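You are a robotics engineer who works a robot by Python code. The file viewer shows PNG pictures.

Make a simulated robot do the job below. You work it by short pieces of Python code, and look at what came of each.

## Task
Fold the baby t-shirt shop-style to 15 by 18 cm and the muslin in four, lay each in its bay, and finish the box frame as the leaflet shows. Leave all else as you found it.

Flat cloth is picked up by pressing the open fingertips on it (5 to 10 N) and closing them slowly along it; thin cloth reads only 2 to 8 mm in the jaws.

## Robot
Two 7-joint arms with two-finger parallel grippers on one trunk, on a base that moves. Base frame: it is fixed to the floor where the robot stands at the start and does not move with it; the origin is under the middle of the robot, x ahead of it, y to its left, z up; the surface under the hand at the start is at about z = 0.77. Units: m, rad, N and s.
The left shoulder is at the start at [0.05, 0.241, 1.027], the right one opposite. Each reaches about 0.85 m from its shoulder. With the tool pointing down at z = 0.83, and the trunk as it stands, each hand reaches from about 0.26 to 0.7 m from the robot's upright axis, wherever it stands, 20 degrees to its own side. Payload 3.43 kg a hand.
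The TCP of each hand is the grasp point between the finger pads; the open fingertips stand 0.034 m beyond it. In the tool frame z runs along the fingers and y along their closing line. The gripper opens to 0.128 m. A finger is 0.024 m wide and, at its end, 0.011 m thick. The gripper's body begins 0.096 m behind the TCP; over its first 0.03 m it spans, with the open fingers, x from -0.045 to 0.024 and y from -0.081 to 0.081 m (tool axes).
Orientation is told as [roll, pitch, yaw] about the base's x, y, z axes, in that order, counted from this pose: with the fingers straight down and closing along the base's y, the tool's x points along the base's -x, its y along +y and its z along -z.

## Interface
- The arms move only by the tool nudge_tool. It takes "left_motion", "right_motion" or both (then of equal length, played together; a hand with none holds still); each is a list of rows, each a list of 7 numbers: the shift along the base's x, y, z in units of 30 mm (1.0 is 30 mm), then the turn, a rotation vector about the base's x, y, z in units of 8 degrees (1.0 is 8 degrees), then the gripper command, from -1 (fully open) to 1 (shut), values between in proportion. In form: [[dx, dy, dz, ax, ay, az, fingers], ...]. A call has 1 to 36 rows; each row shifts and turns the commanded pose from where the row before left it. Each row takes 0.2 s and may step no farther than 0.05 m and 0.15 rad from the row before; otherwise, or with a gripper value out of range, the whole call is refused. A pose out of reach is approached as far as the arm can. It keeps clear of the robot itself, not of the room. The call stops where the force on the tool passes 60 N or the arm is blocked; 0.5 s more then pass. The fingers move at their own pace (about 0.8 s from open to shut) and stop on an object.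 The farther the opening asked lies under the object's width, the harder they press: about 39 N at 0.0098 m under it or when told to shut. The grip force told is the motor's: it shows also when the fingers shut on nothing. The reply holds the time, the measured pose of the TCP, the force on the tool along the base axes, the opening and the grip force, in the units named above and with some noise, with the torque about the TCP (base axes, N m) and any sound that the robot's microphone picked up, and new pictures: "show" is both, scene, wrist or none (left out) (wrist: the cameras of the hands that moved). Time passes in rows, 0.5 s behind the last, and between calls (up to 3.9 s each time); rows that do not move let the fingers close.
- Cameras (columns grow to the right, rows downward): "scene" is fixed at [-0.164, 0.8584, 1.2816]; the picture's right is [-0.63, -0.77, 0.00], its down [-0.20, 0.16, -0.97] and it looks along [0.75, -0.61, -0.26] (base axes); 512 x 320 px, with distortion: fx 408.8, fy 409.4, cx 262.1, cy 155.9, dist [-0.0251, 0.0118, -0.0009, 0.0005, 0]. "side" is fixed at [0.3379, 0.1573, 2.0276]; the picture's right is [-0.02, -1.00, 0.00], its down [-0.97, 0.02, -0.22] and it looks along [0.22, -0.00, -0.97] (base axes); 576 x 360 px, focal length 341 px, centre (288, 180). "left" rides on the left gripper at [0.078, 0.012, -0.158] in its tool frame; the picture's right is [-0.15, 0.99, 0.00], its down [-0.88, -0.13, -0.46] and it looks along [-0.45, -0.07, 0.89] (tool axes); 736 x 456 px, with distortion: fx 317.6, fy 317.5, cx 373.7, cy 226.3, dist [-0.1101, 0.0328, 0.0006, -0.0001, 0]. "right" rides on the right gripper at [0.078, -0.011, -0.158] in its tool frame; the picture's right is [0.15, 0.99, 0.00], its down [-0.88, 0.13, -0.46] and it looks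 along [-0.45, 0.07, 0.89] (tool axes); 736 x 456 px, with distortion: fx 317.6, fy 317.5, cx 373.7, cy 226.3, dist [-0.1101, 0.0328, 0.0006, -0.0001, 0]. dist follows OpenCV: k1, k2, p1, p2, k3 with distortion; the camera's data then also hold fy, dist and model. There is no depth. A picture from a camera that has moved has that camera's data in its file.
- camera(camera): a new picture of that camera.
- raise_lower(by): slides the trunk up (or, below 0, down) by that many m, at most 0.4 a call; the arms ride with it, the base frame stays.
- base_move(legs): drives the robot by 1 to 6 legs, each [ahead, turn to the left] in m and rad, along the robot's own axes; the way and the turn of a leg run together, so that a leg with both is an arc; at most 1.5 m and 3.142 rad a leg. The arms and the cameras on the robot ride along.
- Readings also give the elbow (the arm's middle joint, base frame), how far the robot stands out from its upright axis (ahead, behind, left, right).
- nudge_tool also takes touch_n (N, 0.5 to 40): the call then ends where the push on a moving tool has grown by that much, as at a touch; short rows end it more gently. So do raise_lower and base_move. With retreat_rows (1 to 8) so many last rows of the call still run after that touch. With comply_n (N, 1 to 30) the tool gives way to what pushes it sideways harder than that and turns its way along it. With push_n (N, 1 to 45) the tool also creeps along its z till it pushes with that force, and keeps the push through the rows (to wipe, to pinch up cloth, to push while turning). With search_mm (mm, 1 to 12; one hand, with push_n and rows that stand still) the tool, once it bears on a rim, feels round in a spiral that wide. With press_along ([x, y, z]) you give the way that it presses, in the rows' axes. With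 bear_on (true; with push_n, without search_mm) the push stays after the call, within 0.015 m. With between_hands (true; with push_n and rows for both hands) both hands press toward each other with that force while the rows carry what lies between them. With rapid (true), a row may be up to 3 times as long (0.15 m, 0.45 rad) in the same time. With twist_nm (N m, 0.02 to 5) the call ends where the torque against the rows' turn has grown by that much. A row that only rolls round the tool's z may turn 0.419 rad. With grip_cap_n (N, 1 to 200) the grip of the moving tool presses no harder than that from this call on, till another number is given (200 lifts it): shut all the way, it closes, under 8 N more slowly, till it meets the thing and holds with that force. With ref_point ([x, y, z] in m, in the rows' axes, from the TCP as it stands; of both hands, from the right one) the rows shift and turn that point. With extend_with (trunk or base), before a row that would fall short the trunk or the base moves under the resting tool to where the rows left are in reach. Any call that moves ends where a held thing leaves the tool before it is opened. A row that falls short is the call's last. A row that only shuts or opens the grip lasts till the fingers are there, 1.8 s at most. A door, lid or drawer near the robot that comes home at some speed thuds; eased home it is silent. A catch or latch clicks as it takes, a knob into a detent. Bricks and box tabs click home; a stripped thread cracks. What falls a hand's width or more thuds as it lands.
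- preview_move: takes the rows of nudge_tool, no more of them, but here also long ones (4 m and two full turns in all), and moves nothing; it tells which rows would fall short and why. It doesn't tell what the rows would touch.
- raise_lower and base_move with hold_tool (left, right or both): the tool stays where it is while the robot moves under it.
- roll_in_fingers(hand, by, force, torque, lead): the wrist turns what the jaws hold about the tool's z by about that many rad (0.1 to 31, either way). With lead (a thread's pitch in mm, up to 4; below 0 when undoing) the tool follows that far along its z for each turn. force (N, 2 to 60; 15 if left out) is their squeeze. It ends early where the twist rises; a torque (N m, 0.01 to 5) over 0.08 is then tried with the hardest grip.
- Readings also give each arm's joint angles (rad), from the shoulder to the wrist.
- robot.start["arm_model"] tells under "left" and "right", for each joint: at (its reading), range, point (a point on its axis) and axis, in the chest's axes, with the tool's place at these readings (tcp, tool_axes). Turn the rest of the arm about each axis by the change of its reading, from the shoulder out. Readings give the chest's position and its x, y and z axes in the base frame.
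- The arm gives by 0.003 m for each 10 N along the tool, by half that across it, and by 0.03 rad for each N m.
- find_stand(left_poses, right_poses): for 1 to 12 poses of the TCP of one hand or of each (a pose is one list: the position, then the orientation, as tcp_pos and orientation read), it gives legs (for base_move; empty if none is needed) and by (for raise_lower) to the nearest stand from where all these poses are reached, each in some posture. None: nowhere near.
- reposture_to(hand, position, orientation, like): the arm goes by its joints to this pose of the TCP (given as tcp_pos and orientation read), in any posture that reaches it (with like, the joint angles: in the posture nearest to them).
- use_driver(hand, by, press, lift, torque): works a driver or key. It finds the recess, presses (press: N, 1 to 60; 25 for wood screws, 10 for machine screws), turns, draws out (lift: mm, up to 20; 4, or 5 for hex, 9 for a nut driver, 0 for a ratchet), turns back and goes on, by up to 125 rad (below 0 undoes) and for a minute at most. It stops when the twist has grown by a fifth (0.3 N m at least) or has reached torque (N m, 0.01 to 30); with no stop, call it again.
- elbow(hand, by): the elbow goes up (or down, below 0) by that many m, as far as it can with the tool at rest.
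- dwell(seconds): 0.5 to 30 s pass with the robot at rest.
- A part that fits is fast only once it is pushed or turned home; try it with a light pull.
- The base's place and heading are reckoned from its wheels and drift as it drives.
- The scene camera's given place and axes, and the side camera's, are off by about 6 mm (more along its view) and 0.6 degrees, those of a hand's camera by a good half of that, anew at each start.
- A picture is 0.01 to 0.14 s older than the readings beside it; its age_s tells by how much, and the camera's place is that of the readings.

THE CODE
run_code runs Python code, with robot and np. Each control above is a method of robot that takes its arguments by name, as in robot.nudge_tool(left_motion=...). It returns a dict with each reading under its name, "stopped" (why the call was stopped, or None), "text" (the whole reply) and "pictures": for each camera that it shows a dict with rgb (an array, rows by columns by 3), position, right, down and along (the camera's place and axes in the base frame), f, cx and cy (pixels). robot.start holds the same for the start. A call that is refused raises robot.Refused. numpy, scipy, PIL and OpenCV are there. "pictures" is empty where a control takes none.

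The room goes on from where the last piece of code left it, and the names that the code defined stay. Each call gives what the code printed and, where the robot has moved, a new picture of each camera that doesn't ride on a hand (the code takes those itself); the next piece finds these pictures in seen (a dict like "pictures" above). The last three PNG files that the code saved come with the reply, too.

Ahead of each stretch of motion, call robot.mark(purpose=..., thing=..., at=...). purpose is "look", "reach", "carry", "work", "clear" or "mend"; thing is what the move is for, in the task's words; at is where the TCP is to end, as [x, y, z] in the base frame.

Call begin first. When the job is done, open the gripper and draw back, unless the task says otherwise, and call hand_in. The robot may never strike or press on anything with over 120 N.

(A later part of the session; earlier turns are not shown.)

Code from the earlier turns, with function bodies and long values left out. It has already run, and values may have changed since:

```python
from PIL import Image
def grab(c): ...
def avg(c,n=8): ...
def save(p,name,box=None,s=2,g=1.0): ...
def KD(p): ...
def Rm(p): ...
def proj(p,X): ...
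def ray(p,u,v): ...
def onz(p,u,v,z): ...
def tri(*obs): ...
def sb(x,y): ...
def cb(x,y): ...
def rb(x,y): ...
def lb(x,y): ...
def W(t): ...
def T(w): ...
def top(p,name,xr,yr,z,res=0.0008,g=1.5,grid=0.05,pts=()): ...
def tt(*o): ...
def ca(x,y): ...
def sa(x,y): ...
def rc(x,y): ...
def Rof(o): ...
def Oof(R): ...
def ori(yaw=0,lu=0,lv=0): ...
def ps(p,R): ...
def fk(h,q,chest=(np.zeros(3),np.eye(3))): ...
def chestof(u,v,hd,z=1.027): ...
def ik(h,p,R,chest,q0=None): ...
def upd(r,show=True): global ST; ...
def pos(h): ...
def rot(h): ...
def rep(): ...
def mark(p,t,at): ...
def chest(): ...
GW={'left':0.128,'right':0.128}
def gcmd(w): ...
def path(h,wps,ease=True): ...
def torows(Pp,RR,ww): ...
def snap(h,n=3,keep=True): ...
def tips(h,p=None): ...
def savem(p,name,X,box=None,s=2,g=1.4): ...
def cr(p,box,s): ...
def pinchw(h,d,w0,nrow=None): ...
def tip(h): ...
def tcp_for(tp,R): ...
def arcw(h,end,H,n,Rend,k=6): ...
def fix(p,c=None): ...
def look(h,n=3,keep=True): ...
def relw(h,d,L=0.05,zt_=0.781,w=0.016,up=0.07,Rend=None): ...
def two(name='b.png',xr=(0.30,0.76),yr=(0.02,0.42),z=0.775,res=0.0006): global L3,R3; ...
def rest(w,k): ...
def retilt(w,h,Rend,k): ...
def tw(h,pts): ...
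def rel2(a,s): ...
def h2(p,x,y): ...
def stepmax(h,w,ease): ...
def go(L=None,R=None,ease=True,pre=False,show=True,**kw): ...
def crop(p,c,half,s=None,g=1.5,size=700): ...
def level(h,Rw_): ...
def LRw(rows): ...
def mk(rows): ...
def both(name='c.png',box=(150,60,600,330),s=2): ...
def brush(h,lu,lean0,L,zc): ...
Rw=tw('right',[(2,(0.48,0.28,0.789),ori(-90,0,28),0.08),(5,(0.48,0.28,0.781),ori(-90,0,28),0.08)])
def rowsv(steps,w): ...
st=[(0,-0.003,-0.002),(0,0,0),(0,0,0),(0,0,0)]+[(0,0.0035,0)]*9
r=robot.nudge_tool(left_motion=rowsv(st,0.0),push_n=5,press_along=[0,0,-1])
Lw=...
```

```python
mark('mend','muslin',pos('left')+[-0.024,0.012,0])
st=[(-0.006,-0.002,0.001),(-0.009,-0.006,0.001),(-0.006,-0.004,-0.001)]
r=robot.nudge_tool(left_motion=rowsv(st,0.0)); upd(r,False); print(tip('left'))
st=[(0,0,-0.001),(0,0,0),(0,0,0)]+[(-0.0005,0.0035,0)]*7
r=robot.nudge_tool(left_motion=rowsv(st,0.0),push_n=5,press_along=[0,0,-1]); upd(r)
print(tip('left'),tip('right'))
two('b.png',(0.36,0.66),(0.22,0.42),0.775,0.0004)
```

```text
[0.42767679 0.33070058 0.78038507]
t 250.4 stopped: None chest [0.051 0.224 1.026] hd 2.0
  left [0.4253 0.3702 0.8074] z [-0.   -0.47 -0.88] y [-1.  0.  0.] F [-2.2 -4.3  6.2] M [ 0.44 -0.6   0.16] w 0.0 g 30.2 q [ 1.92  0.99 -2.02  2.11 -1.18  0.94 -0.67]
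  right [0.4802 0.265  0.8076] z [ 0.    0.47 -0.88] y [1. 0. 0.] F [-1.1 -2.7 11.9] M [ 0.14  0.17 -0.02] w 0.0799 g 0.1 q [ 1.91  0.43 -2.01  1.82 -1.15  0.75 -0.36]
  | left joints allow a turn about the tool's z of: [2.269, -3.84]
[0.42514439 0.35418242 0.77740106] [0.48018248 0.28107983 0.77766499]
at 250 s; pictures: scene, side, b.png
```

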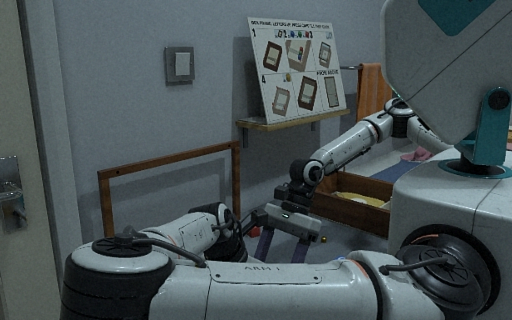

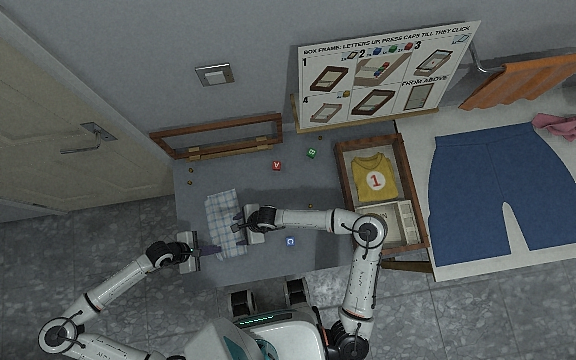

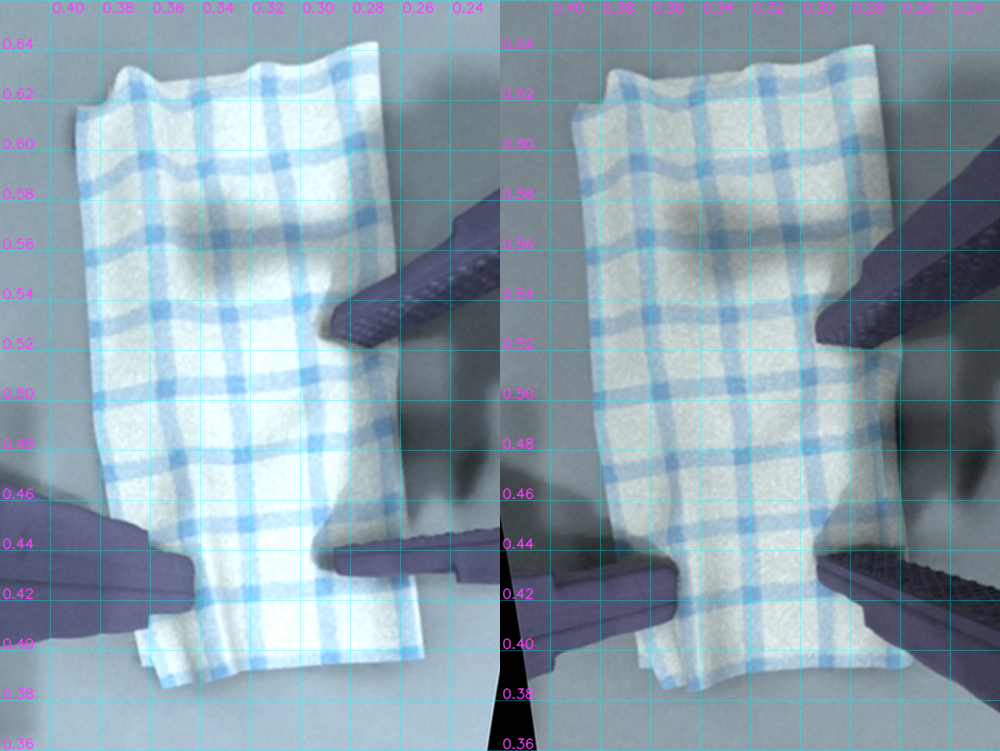

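```python
Lw=tw('left',[(2,(0.425,0.357,0.795),ori(90,0,-28),0.0),(10,(0.48,0.47,0.88),ori(80,0,-26),0.04),(12,(0.482,0.475,0.885),ori(80,0,-26),0.04)])
Rw=tw('right',[(2,(0.48,0.281,0.793),ori(-90,0,28),0.08),(7,(0.498,0.305,0.812),ori(-88,0,13),0.06),(12,(0.511,0.321,0.803),ori(-85.5,0,0),0.044)])
t=go(Lw,Rw,pre=True)
if 'every row' in t:
    mark('reach','muslin',Rw[-1][1]); go(Lw,Rw)
    print(tip('right'),T(rot('right')[:,1]),T(rot('right')[:,2]))
    two('b.png',(0.36,0.66),(0.22,0.42),0.773,0.0004); both(box=(150,0,600,300))
```

```text
preview (12 rows): every row is in reach
t 253.1 stopped: None chest [0.052 0.224 1.026] hd 2.0
  left [0.4818 0.4913 0.9128] z [-0.   -0.43 -0.9 ] y [-0.99  0.16 -0.07] F [-0.6 -1.5 -0.9] M [-0.01 -0.34 -0.06] w 0.0396 g 0.1 q [ 2.06  1.11 -1.88  1.75 -0.96  1.42 -1.17]
  right [0.5111 0.3208 0.8308] z [-0.   -0.01 -1.  ] y [ 1.    0.08 -0.  ] F [-1.2 -2.1  1.3] M [ 0.27 -0.21  0.09] w 0.0439 g 0.1 q [ 1.96 -0.13 -1.99  1.2  -1.02  1.32 -0.44]
  | left joints allow a turn about the tool's z of: [1.92, -4.363] | right joints allow a turn about the tool's z of: [2.094, -2.618]
[0.51098305 0.32047209 0.79680153] [ 0.99680465  0.07982163 -0.00299987] [-0.00227179 -0.00921065 -0.999955  ]
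at 253 s; pictures: scene, side, b.png, c.png
```

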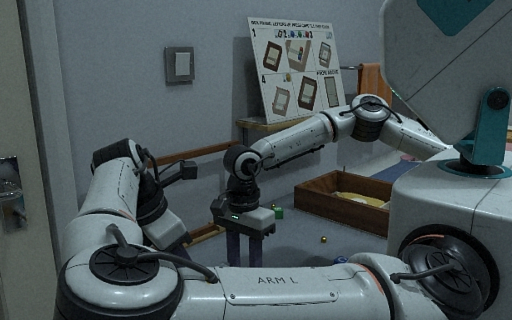

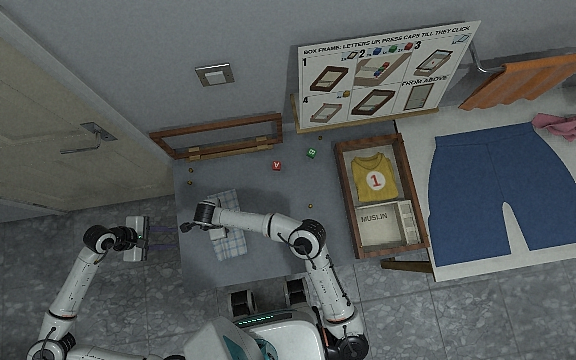

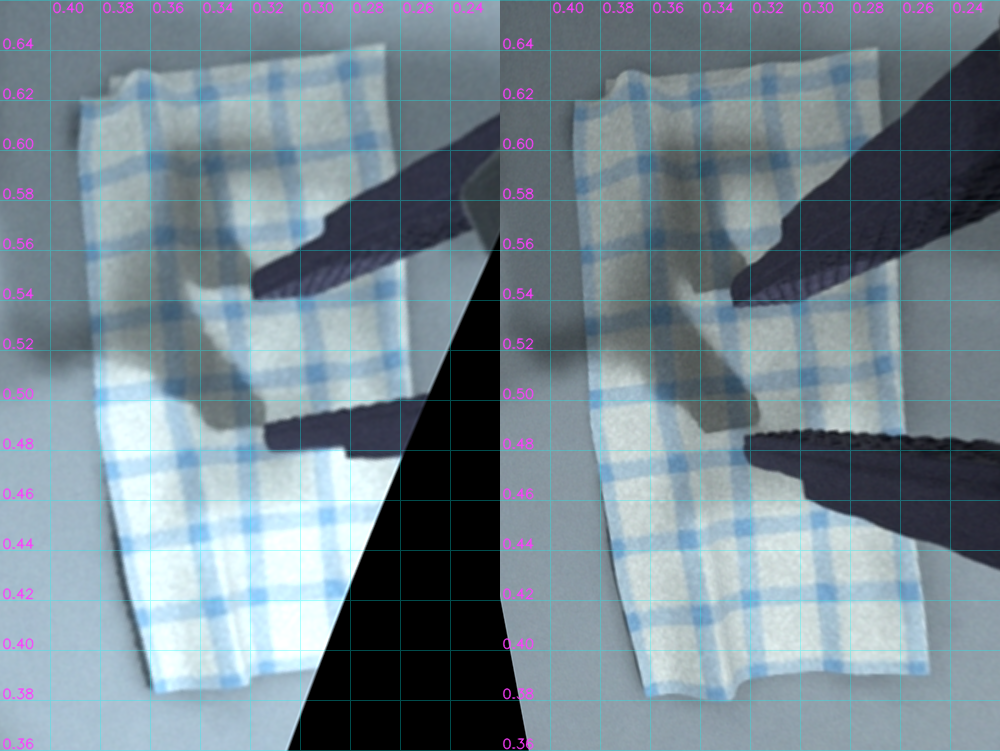

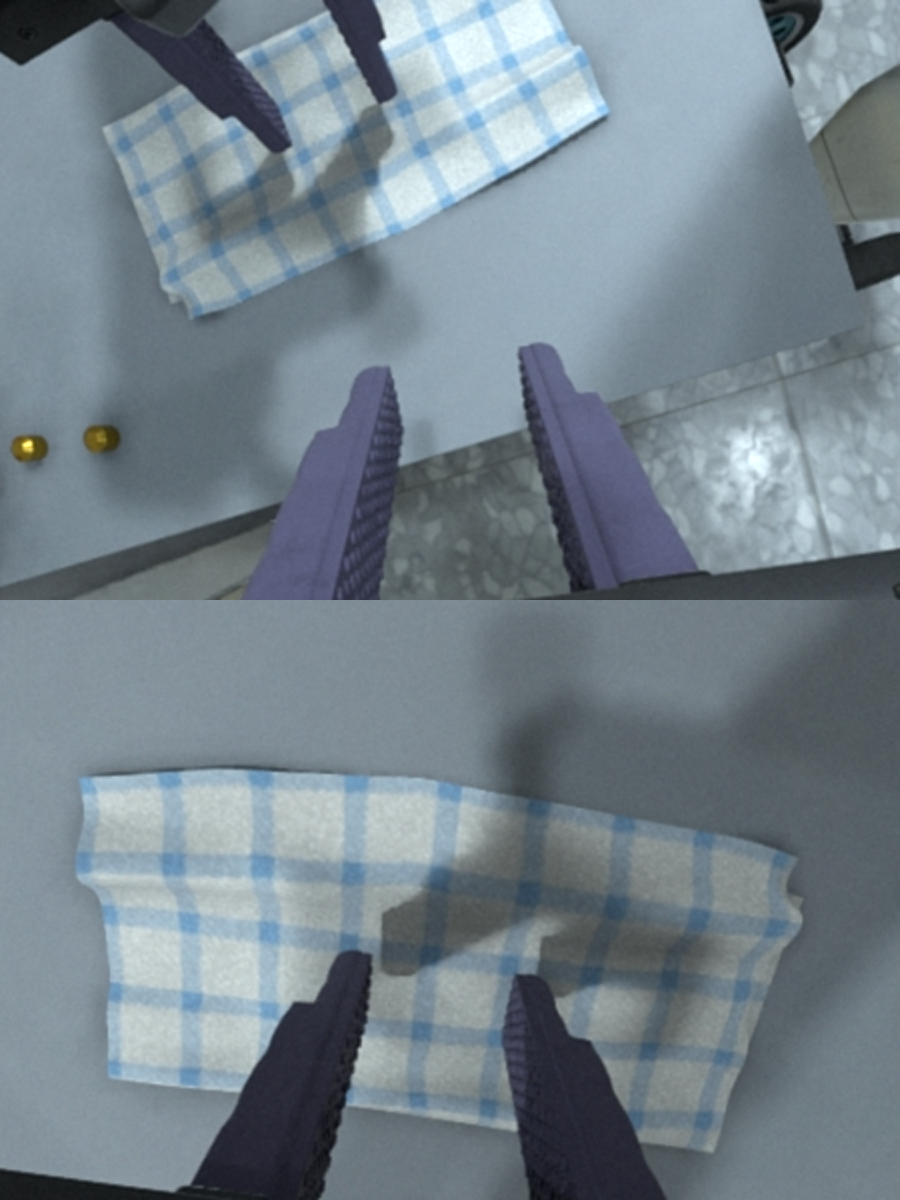

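```python
Rp=ori(-85,0,0)
Rw=tw('right',[(4,(0.512,0.32,0.7765),Rp,0.044)])
mark('work','muslin',Rw[-1][1]); go(None,Rw,show=False); print(tip('right'),T(rot('right')[:,1]))
ws=[0.044,0.044,0.044,0.04,0.036,0.032,0.028,0.024,0.02,0.016,0.012,0.0,0.0,0.0]
r=robot.nudge_tool(right_motion=[[0,0,0,0,0,0,gcmd(w)] for w in ws],push_n=8); GW['right']=0.0; upd(r)
a=tip('right'); print(a)
two('b.png',(0.36,0.66),(0.22,0.42),0.773,0.0004); both(box=(150,0,600,300))
```

```text
[0.51156731 0.31944788 0.77670049] [ 0.99622076  0.08683433 -0.00199997]
t 262.6 stopped: None chest [0.051 0.224 1.026] hd 2.0
  left [0.4814 0.491  0.9131] z [-0.   -0.43 -0.9 ] y [-0.99  0.16 -0.07] F [-1.9 -2.2 -1.6] M [ 0.05 -0.52  0.09] w 0.0396 g 0.0 q [ 2.06  1.11 -1.88  1.75 -0.96  1.42 -1.17]
  right [0.5121 0.3195 0.8063] z [ 0.  0. -1.] y [1.   0.09 0.  ] F [-0.8 -0.1  8.1] M [-0.22 -0.02 -0.08] w 0.0032 g 7.5 q [ 1.92 -0.13 -2.01  1.23 -1.06  1.26 -0.43]
  | right joints allow a turn about the tool's z of: [2.269, -2.618]
[0.51221851 0.31960309 0.77230034]
at 263 s; pictures: scene, side, b.png, c.png
```

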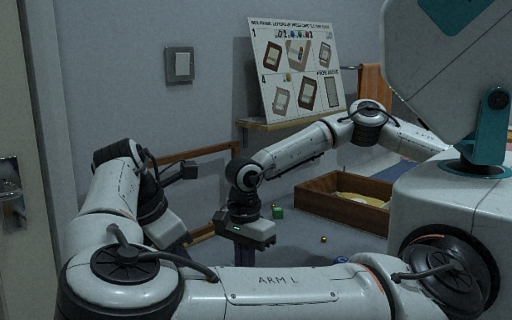

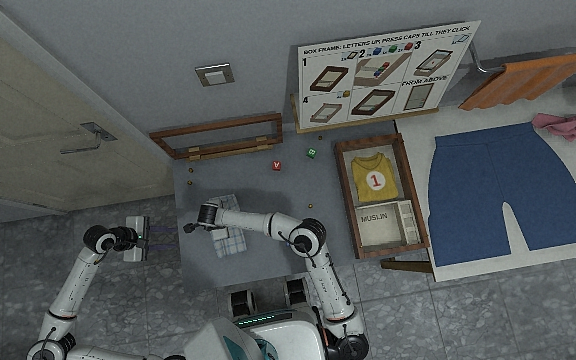

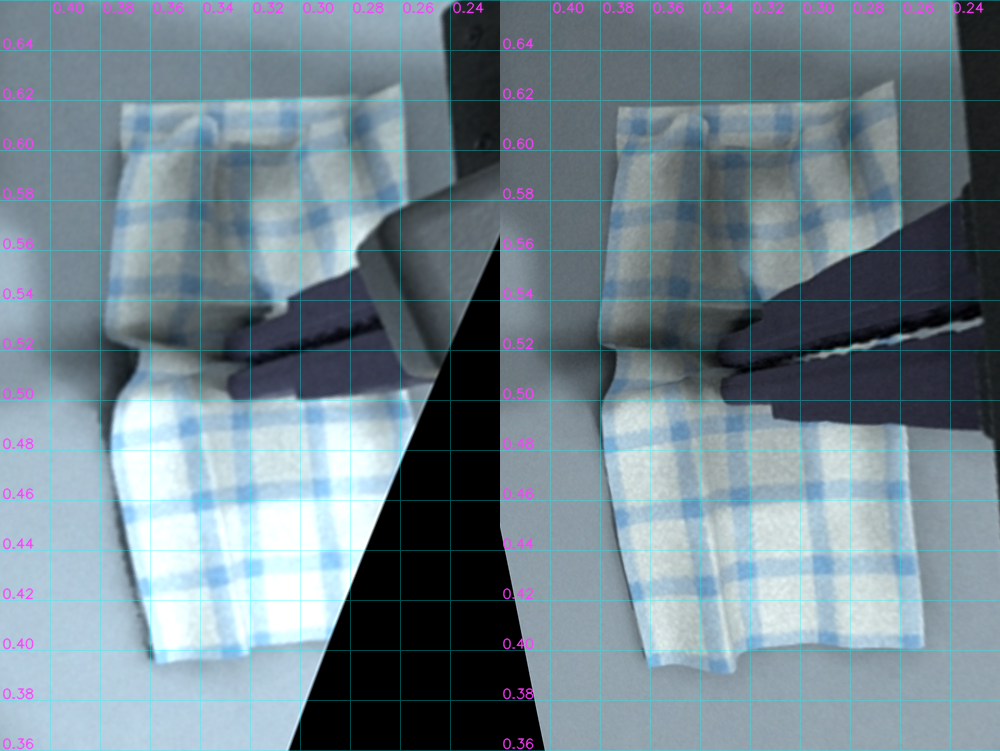

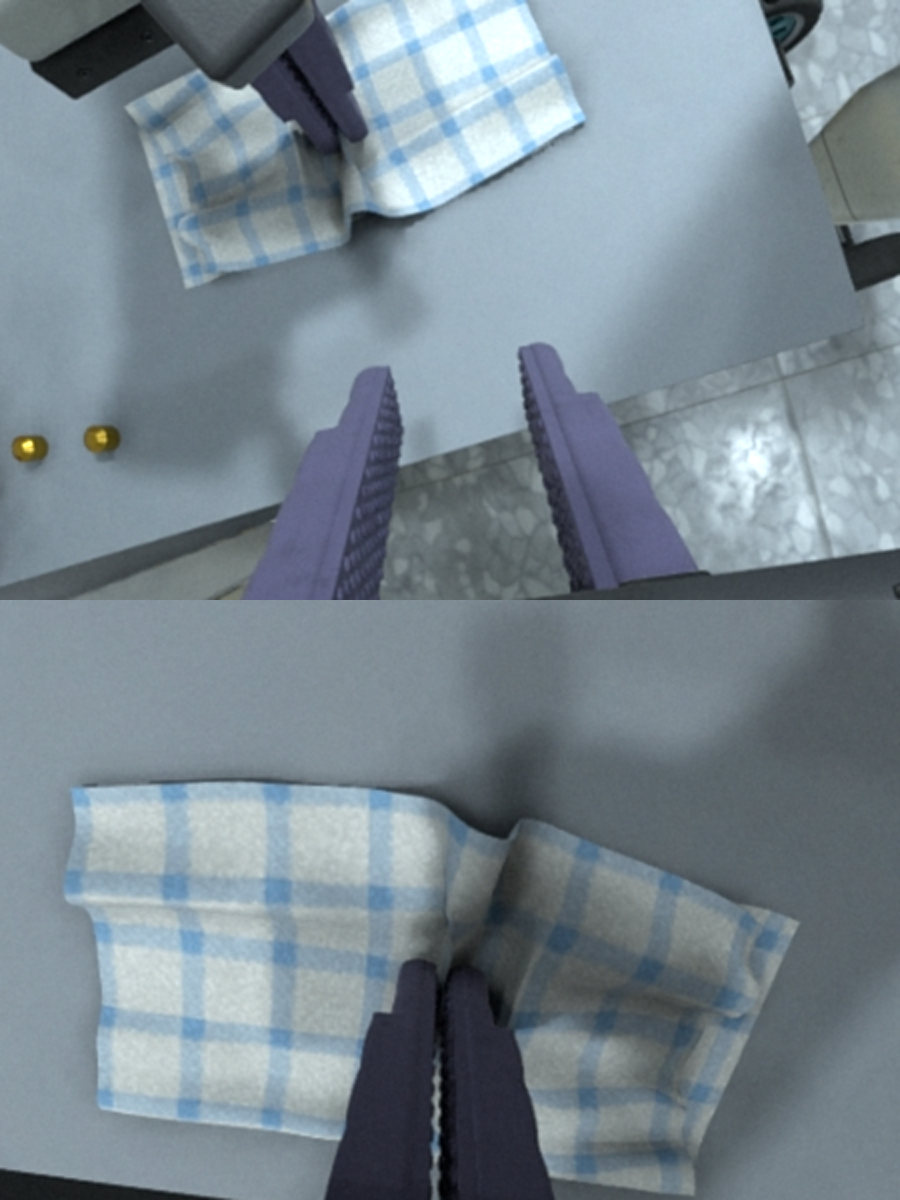

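```python
r=robot.camera(camera='right'); print(r['text'][:1500])
R3=look('right',8,False); L3=look('left',8,False); C=avg('scene',8)
save(R3,'a.png',(170,70,570,320),3,1.7)
save(L3,'b.png',(190,0,470,170),4,1.5)
Image.fromarray(np.hstack([top(L3,None,(0.38,0.65),(0.23,0.41),0.773,0.0003,grid=0.02),top(R3,None,(0.38,0.65),(0.23,0.41),0.773,0.0003,g=1.8,grid=0.02)])).save('c.png')
```

```text
taken
at 263 s; pictures: a.png, b.png, c.png
```

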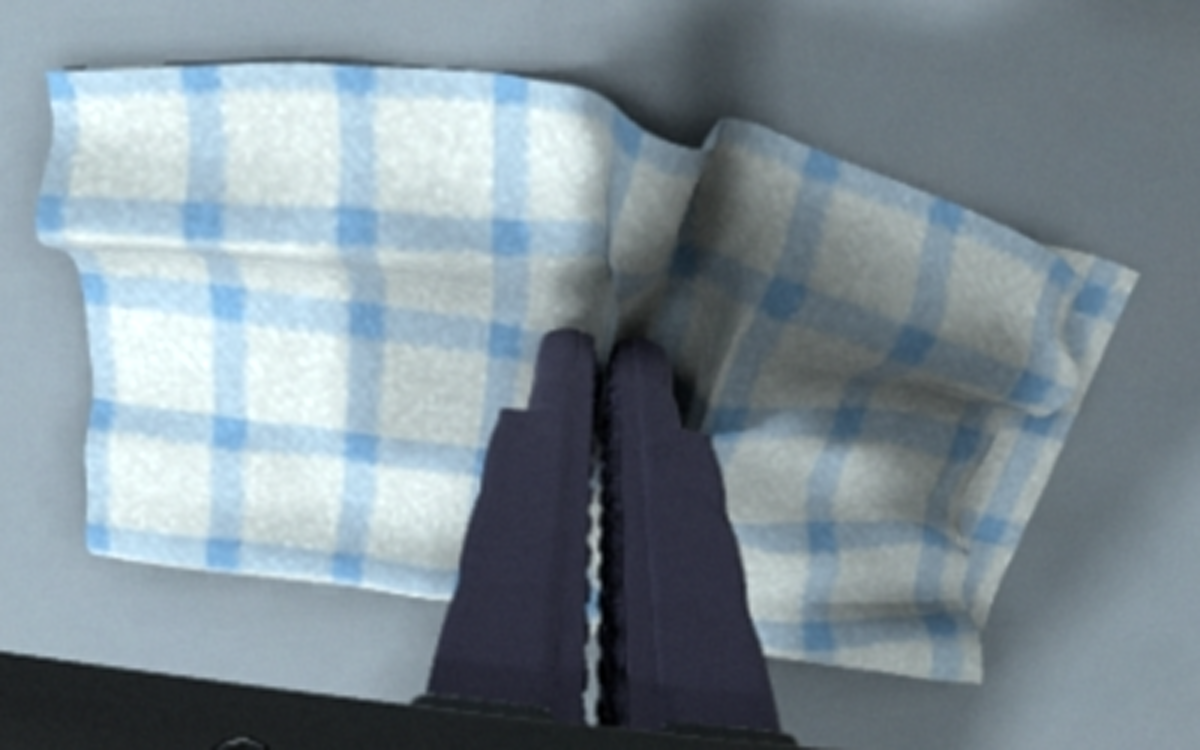

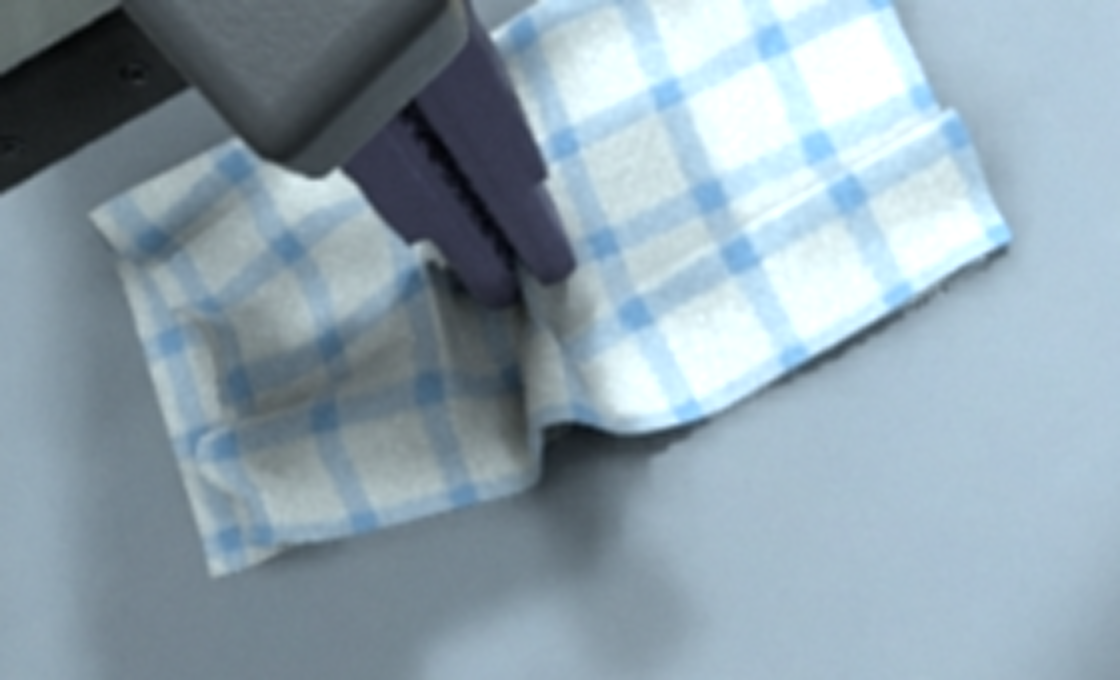

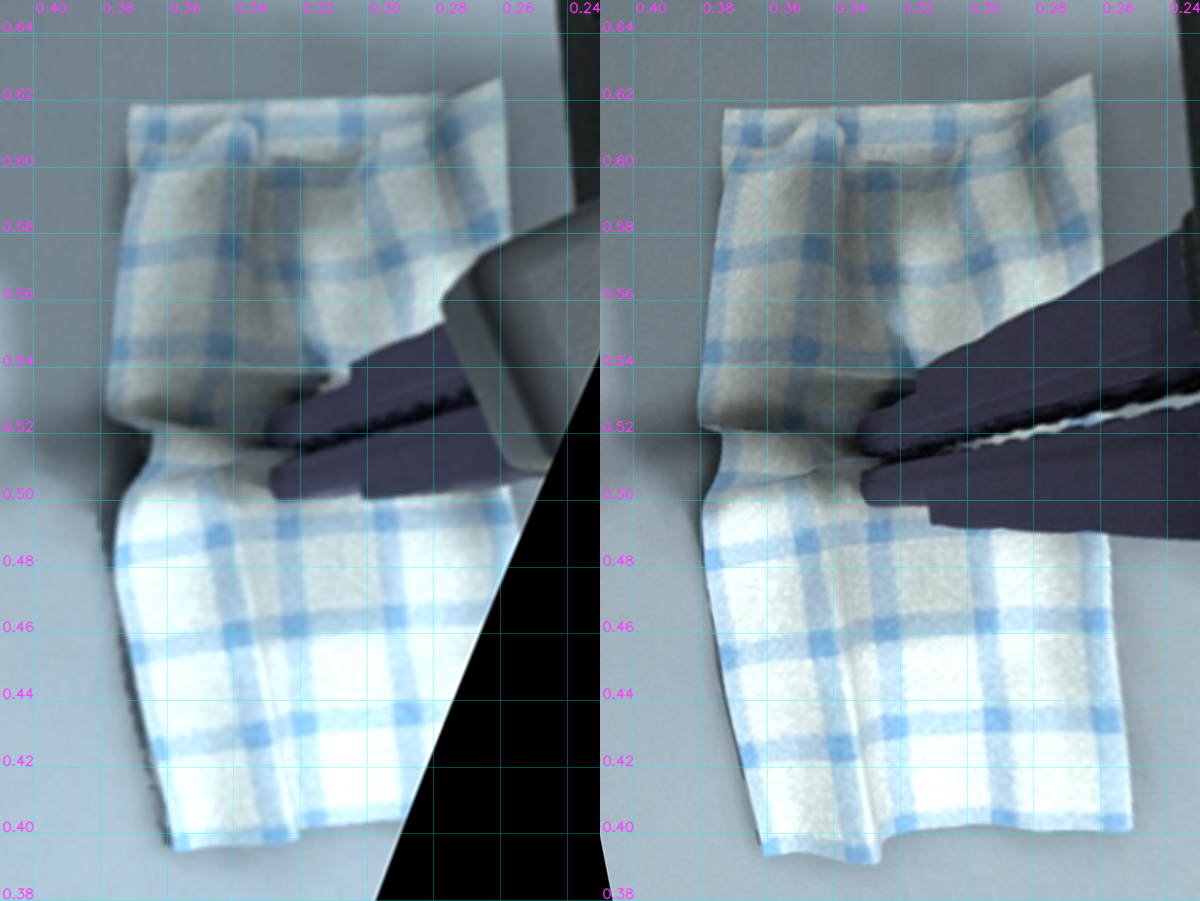

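```python
r=robot.dwell(seconds=0.5); upd(r); print(r['text'])
print(gcmd(0.0),gcmd(0.012),gcmd(0.044))
```

```text
t 263.1 stopped: None chest [0.051 0.224 1.026] hd 2.0
  left [0.4814 0.491  0.9131] z [-0.   -0.43 -0.9 ] y [-0.99  0.16 -0.07] F [-1.9 -2.2 -1.6] M [ 0.03 -0.51  0.05] w 0.0396 g 0.0 q [ 2.06  1.11 -1.88  1.75 -0.96  1.42 -1.17]
  right [0.5121 0.3195 0.8063] z [ 0.  0. -1.] y [1.   0.09 0.  ] F [-0.8  0.   8.1] M [-0.25 -0.   -0.1 ] w 0.0032 g 6.7 q [ 1.92 -0.13 -2.01  1.23 -1.06  1.26 -0.43]
clock: 263.1
left_tcp_pos: [0.4055, 0.5554, 0.9131]
left_orientation: [-0.079, 0.438, 1.525]
left_contact_force: [-1.6, -2.5, -1.6]
left_mean force: [-1.59, -2.53, -1.63]
left_moment: [0.1, -0.5, 0.05]
left_grip_width: 0.0396
left_gripper_force: 0.0
left_joint angles: [2.059, 1.108, -1.88, 1.751, -0.963, 1.419, -1.171]
left_elbow: [0.113, 0.765, 1.094]
right_tcp_pos: [0.4606, 0.3901, 0.8063]
right_orientation: [0.004, 0.002, -1.339]
right_contact_force: [-0.8, -0.1, 8.1]
right_mean force: [-0.84, -0.16, 8.05]
right_moment: [-0.25, -0.04, -0.1]
right_grip_width: 0.0032
right_gripper_force: 6.7
right_joint angles: [1.92, -0.126, -2.012, 1.225, -1.059, 1.264, -0.429]
right_elbow: [0.386, 0.11, 1.123]
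trunk travel left (down, up): [-0.197, 0.204]
robot x, y, heading: [0.0166, 0.2306, 0.179]
stands out: [0.53, 0.28, 0.58, 0.3]
chest position: [0.0184, 0.2291, 1.0262]
chest axes: [[0.9835, 0.181, 0.0005], [-0.181, 0.9835, 0.0001], [-0.0005, -0.0002, 1.0]]
1.0 0.8125 0.3125
at 263 s; pictures: scene, side
```

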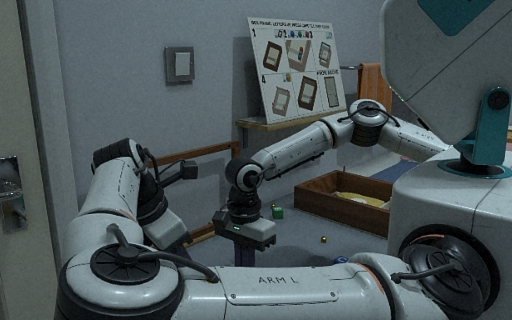

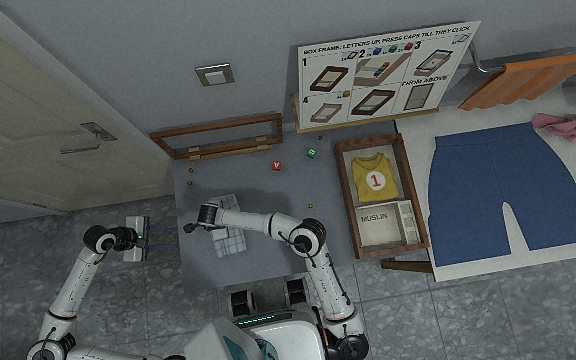

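```python
a=tip('right')
Rw=tw('right',[(5,a+[0,0,0.043],Rp,0.0)])
mark('work','muslin',Rw[-1][1]); go(None,Rw)
R3=look('right',4); L3=look('left',4); C=avg('scene',4)
save(R3,'a.png',(170,70,570,320),3,1.7)
save(L3,'b.png',(190,0,470,170),4,1.5)
```

```text
t 264.5 stopped: None chest [0.052 0.224 1.026] hd 2.0
  left [0.4817 0.4911 0.913 ] z [-0.   -0.43 -0.9 ] y [-0.99  0.16 -0.07] F [-1.6 -2.2 -2.3] M [ 0.01 -0.44  0.04] w 0.0396 g 0.0 q [ 2.06  1.11 -1.88  1.75 -0.96  1.42 -1.17]
  right [0.5113 0.3194 0.847 ] z [ 0.  0. -1.] y [1.   0.09 0.  ] F [ 0.7 -0.6  0.9] M [ 0.07  0.12 -0.05] w 0.0032 g 7.1 q [ 1.98 -0.11 -1.96  1.21 -1.02  1.34 -0.44]
  | right joints allow a turn about the tool's z of: [2.269, -2.618]
at 264 s; pictures: scene, side, a.png, b.png
```

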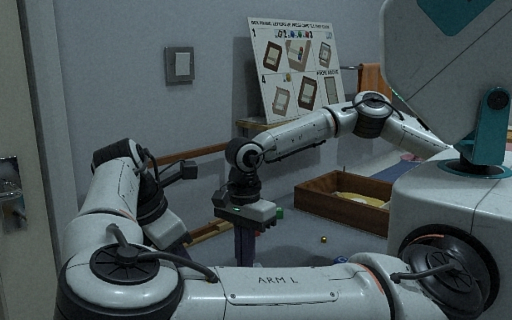

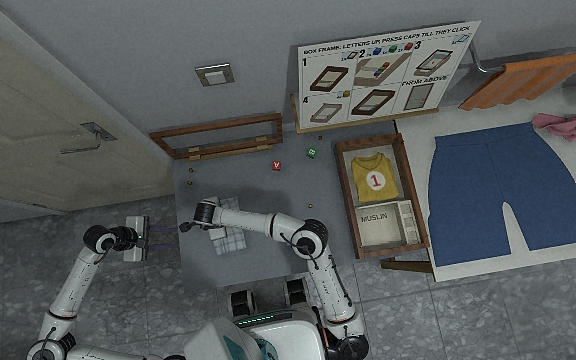

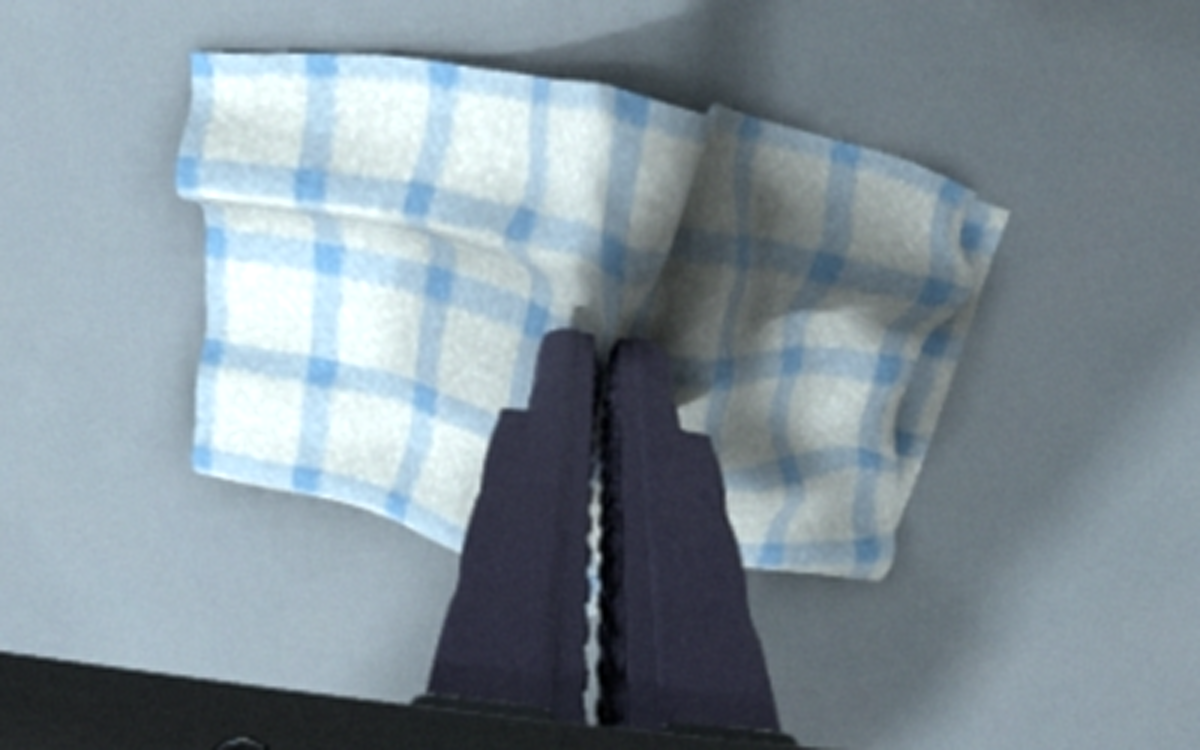

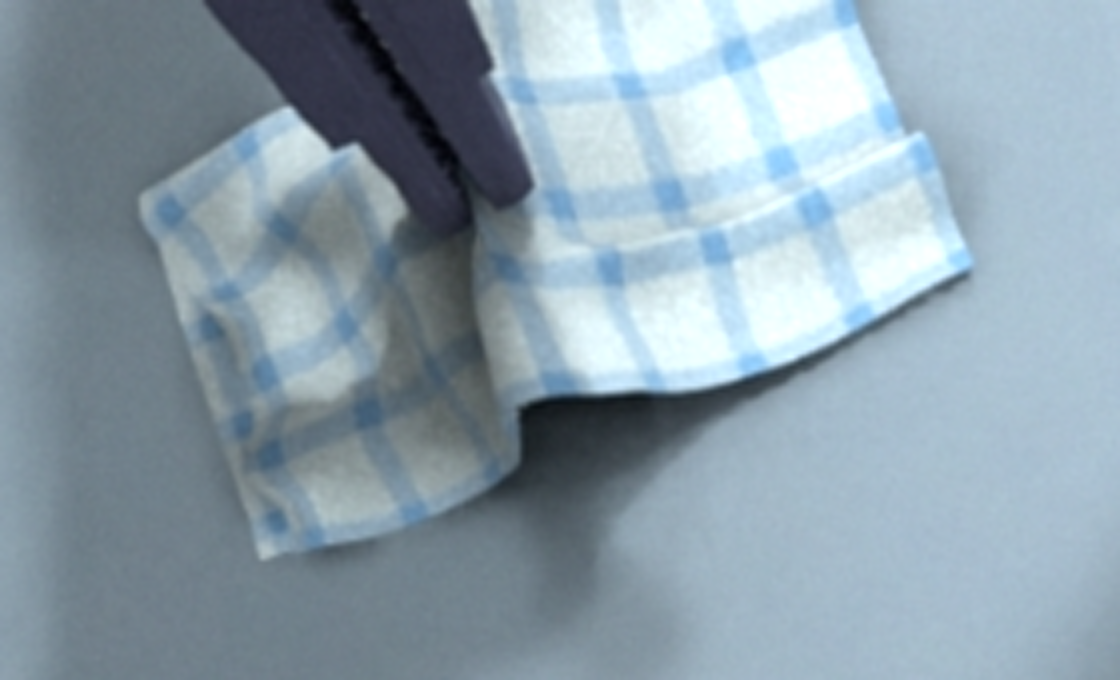

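```python
Rw=tw('right',[(6,(0.511,0.315,0.89),Rp,0.0),(11,(0.505,0.27,0.945),ori(-88,0,0),0.0)])
mark('work','muslin',Rw[-1][1]); go(None,Rw)
R3=look('right',4); L3=look('left',4); C=avg('scene',6)
save(R3,'a.png',(220,70,520,320),3,1.7)
save(C,'b.png',(180,150,340,300),6,1.7)
save(L3,'c.png',(100,0,560,230),2,1.5)
```

```text
t 267.2 stopped: None chest [0.052 0.224 1.026] hd 2.0
  left [0.4818 0.4912 0.9128] z [-0.   -0.43 -0.9 ] y [-0.99  0.16 -0.07] F [-1.5 -1.9 -1.4] M [ 0.02 -0.38  0.02] w 0.0396 g 0.1 q [ 2.06  1.11 -1.88  1.75 -0.96  1.42 -1.17]
  right [0.5054 0.2701 0.979 ] z [-0. -0. -1.] y [ 1.    0.03 -0.  ] F [-0.4  1.5  1. ] M [-0.32  0.07  0.06] w 0.0032 g 6.6 q [ 2.19  0.03 -1.86  1.22 -0.9   1.57 -0.47]
  | right joints allow a turn about the tool's z of: [3.84, -2.618]
at 268 s; pictures: scene, side, a.png, b.png, c.png
```

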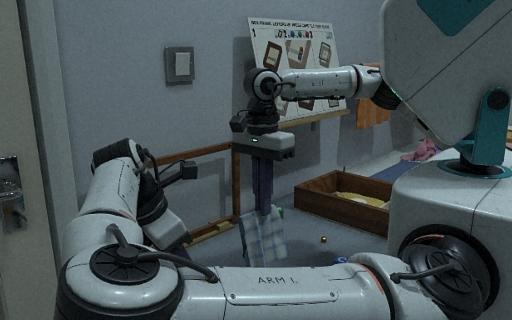

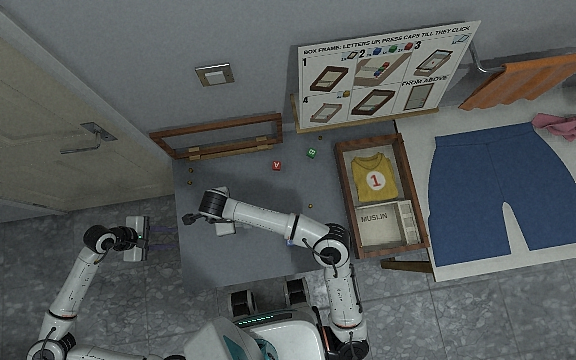

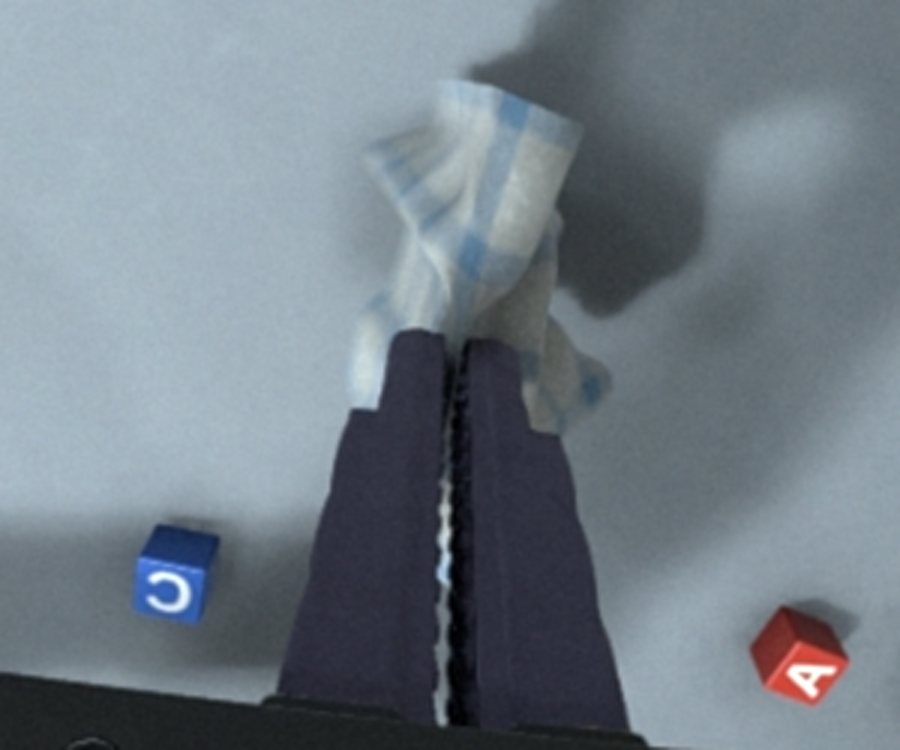

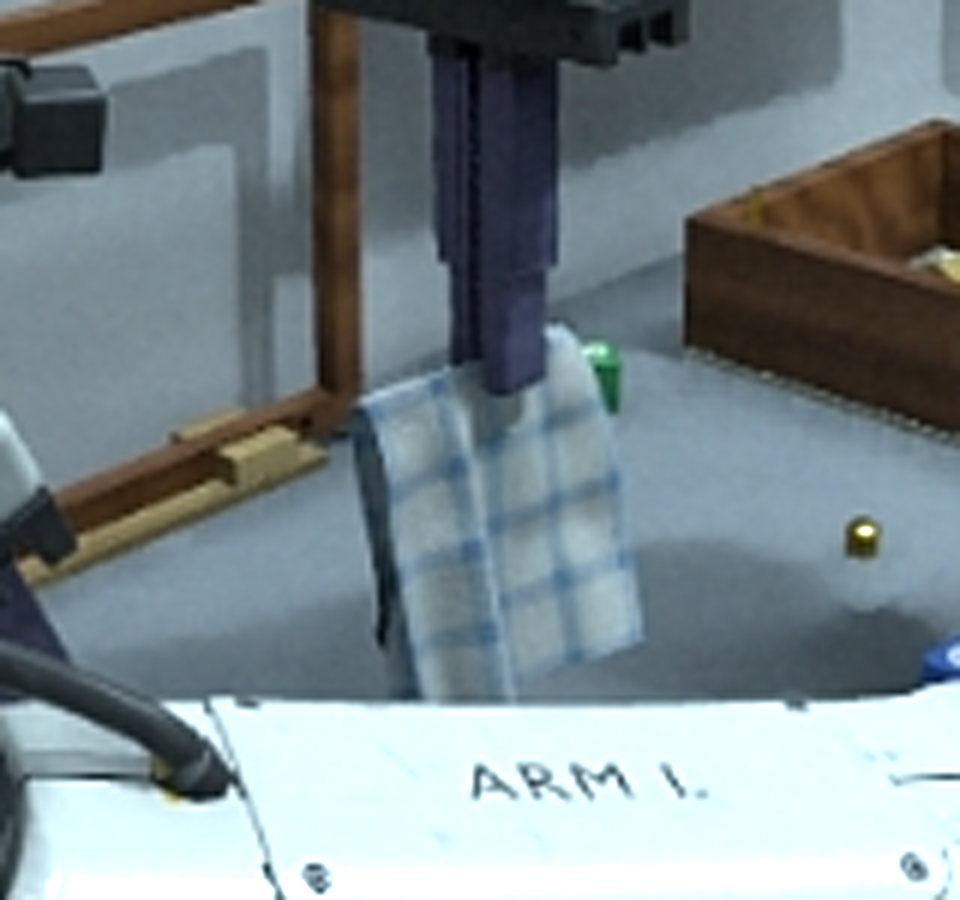

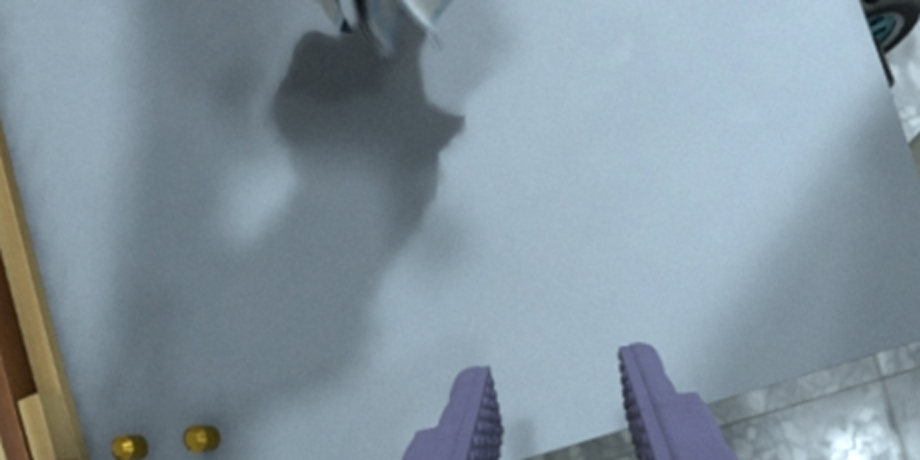

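```python
Rw=tw('right',[(6,(0.508,0.08,0.995),ori(-90,0,0),0.0),(12,(0.515,-0.15,1.0),ori(-90,4,0),0.0),(18,(0.52,-0.2275,0.96),ori(-90,8,0),0.0)])
t=go(None,Rw,pre=True)
if 'every row' in t:
    mark('carry','muslin',Rw[-1][1]); go(None,Rw)
    R3=look('right',4); C=avg('scene',6)
    save(R3,'a.png',None,1.5,1.5)
    save(C,'b.png',(280,110,400,250),6,1.7)
    Image.fromarray(np.hstack([top(R3,None,(0.29,0.60),(-0.40,-0.11),0.824,0.0005,grid=0.02),top(R3,None,(0.29,0.60),(-0.40,-0.11),0.855,0.0005,grid=0.02)])).save('c.png')
```

```text
preview (18 rows): every row is in reach
t 272.4 stopped: None chest [0.052 0.224 1.026] hd 2.0
  left [0.4818 0.4912 0.9128] z [-0.   -0.43 -0.9 ] y [-0.99  0.16 -0.07] F [-0.9 -1.7 -0.7] M [ 0.14 -0.21  0.14] w 0.0396 g 0.1 q [ 2.06  1.11 -1.88  1.75 -0.96  1.42 -1.17]
  right [ 0.5156 -0.2271  0.9933] z [ 0.13  0.   -0.99] y [0.99 0.   0.13] F [-0.5  0.7  1.3] M [-0.32  0.05  0.03] w 0.0032 g 7.1 q [ 2.4   1.2  -2.    1.49 -1.35  1.81 -1.28]
  | right joints allow a turn about the tool's z of: [4.189, -1.745]
at 273 s; pictures: scene, side, a.png, b.png, c.png
```

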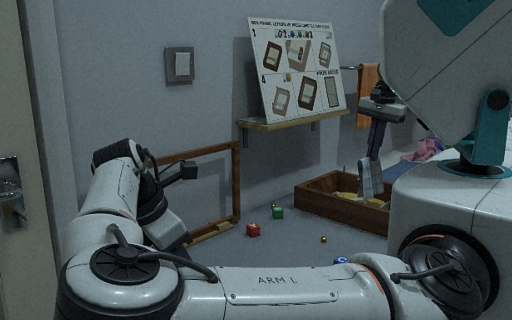

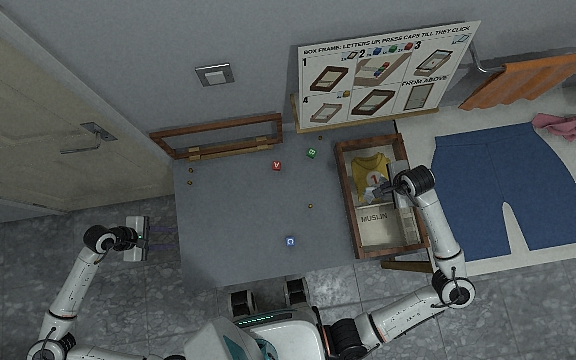

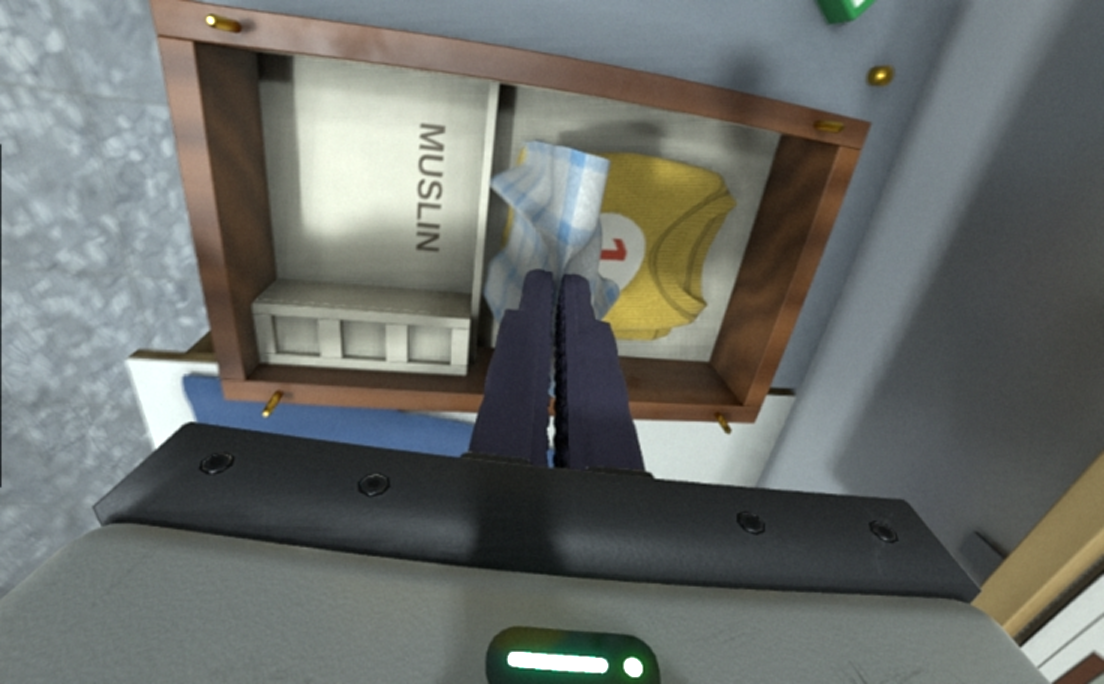

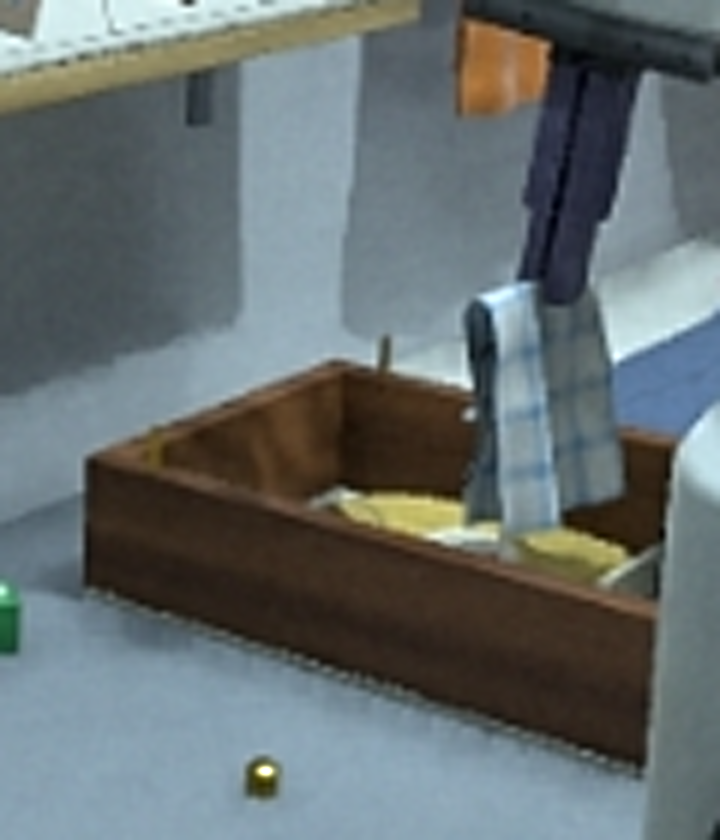

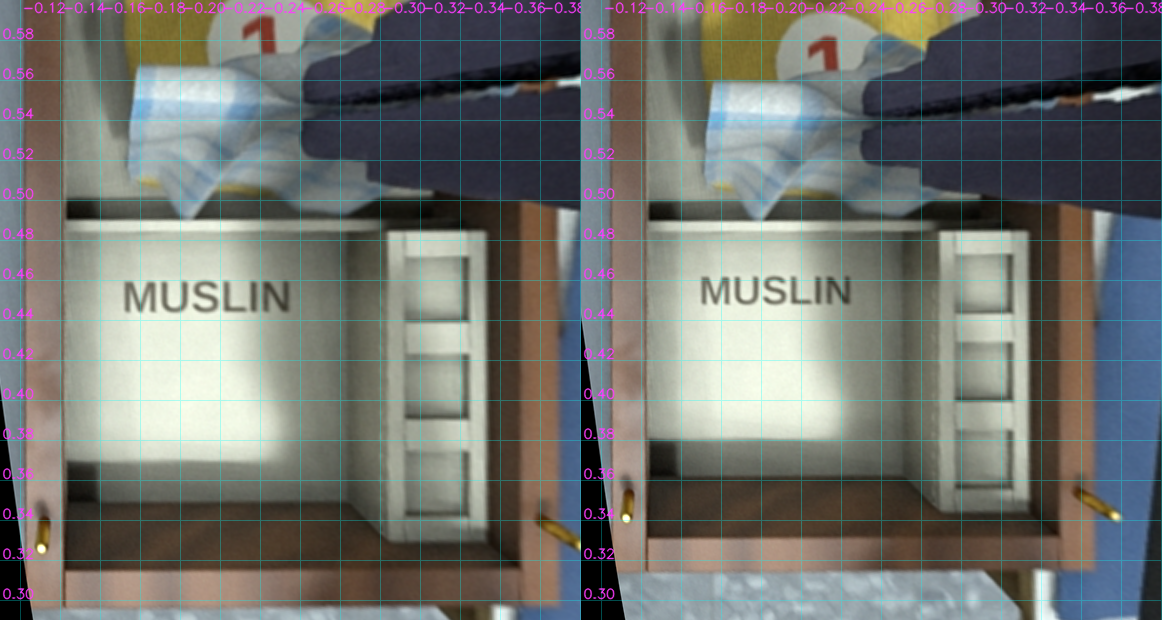

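```python
vb=-0.2225
Rw=tw('right',[(5,(0.527,vb,0.913),ori(-90,14,0),0.0),(9,(0.488,vb,0.908),ori(-90,22,0),0.0),(12,(0.447,vb,0.896),ori(-90,29,0),0.0),(15,(0.416,vb,0.865),ori(-90,32,0),0.0),
  (18,(0.399,vb,0.83),ori(-90,29,0),0.0),(21,(0.385,vb,0.803),ori(-90,20,0),0.0),(26,(0.371,vb,0.787),ori(-90,10,0),0.0)])
t=go(None,Rw,pre=True)
if 'every row' in t:
    mark('carry','muslin',Rw[-1][1]); go(None,Rw)
    R3=look('right',4); S=avg('side',6)
    save(R3,'a.png',None,1.5,1.6)
    top(R3,'c.png',(0.31,0.52),(-0.33,-0.12),0.778,0.0003,g=1.7,grid=0.02)
```

```text
preview (26 rows): every row is in reach
t 278.4 stopped: None chest [0.052 0.224 1.027] hd 2.0
  left [0.4819 0.4912 0.9127] z [-0.   -0.43 -0.9 ] y [-0.99  0.16 -0.07] F [-0.7 -1.2 -0.8] M [ 0.05 -0.16  0.05] w 0.0396 g 0.0 q [ 2.06  1.11 -1.88  1.75 -0.96  1.42 -1.17]
  right [ 0.3648 -0.2227  0.8208] z [ 0.18 -0.   -0.98] y [ 0.98 -0.    0.18] F [2.1 0.5 2. ] M [-0.18  0.39  0.08] w 0.0032 g 7.0 q [ 2.29  1.96 -2.02  2.26 -1.7   1.74 -1.2 ]
  | right joints allow a turn about the tool's z of: [4.189, -1.745]
at 278 s; pictures: scene, side, a.png, c.png
```

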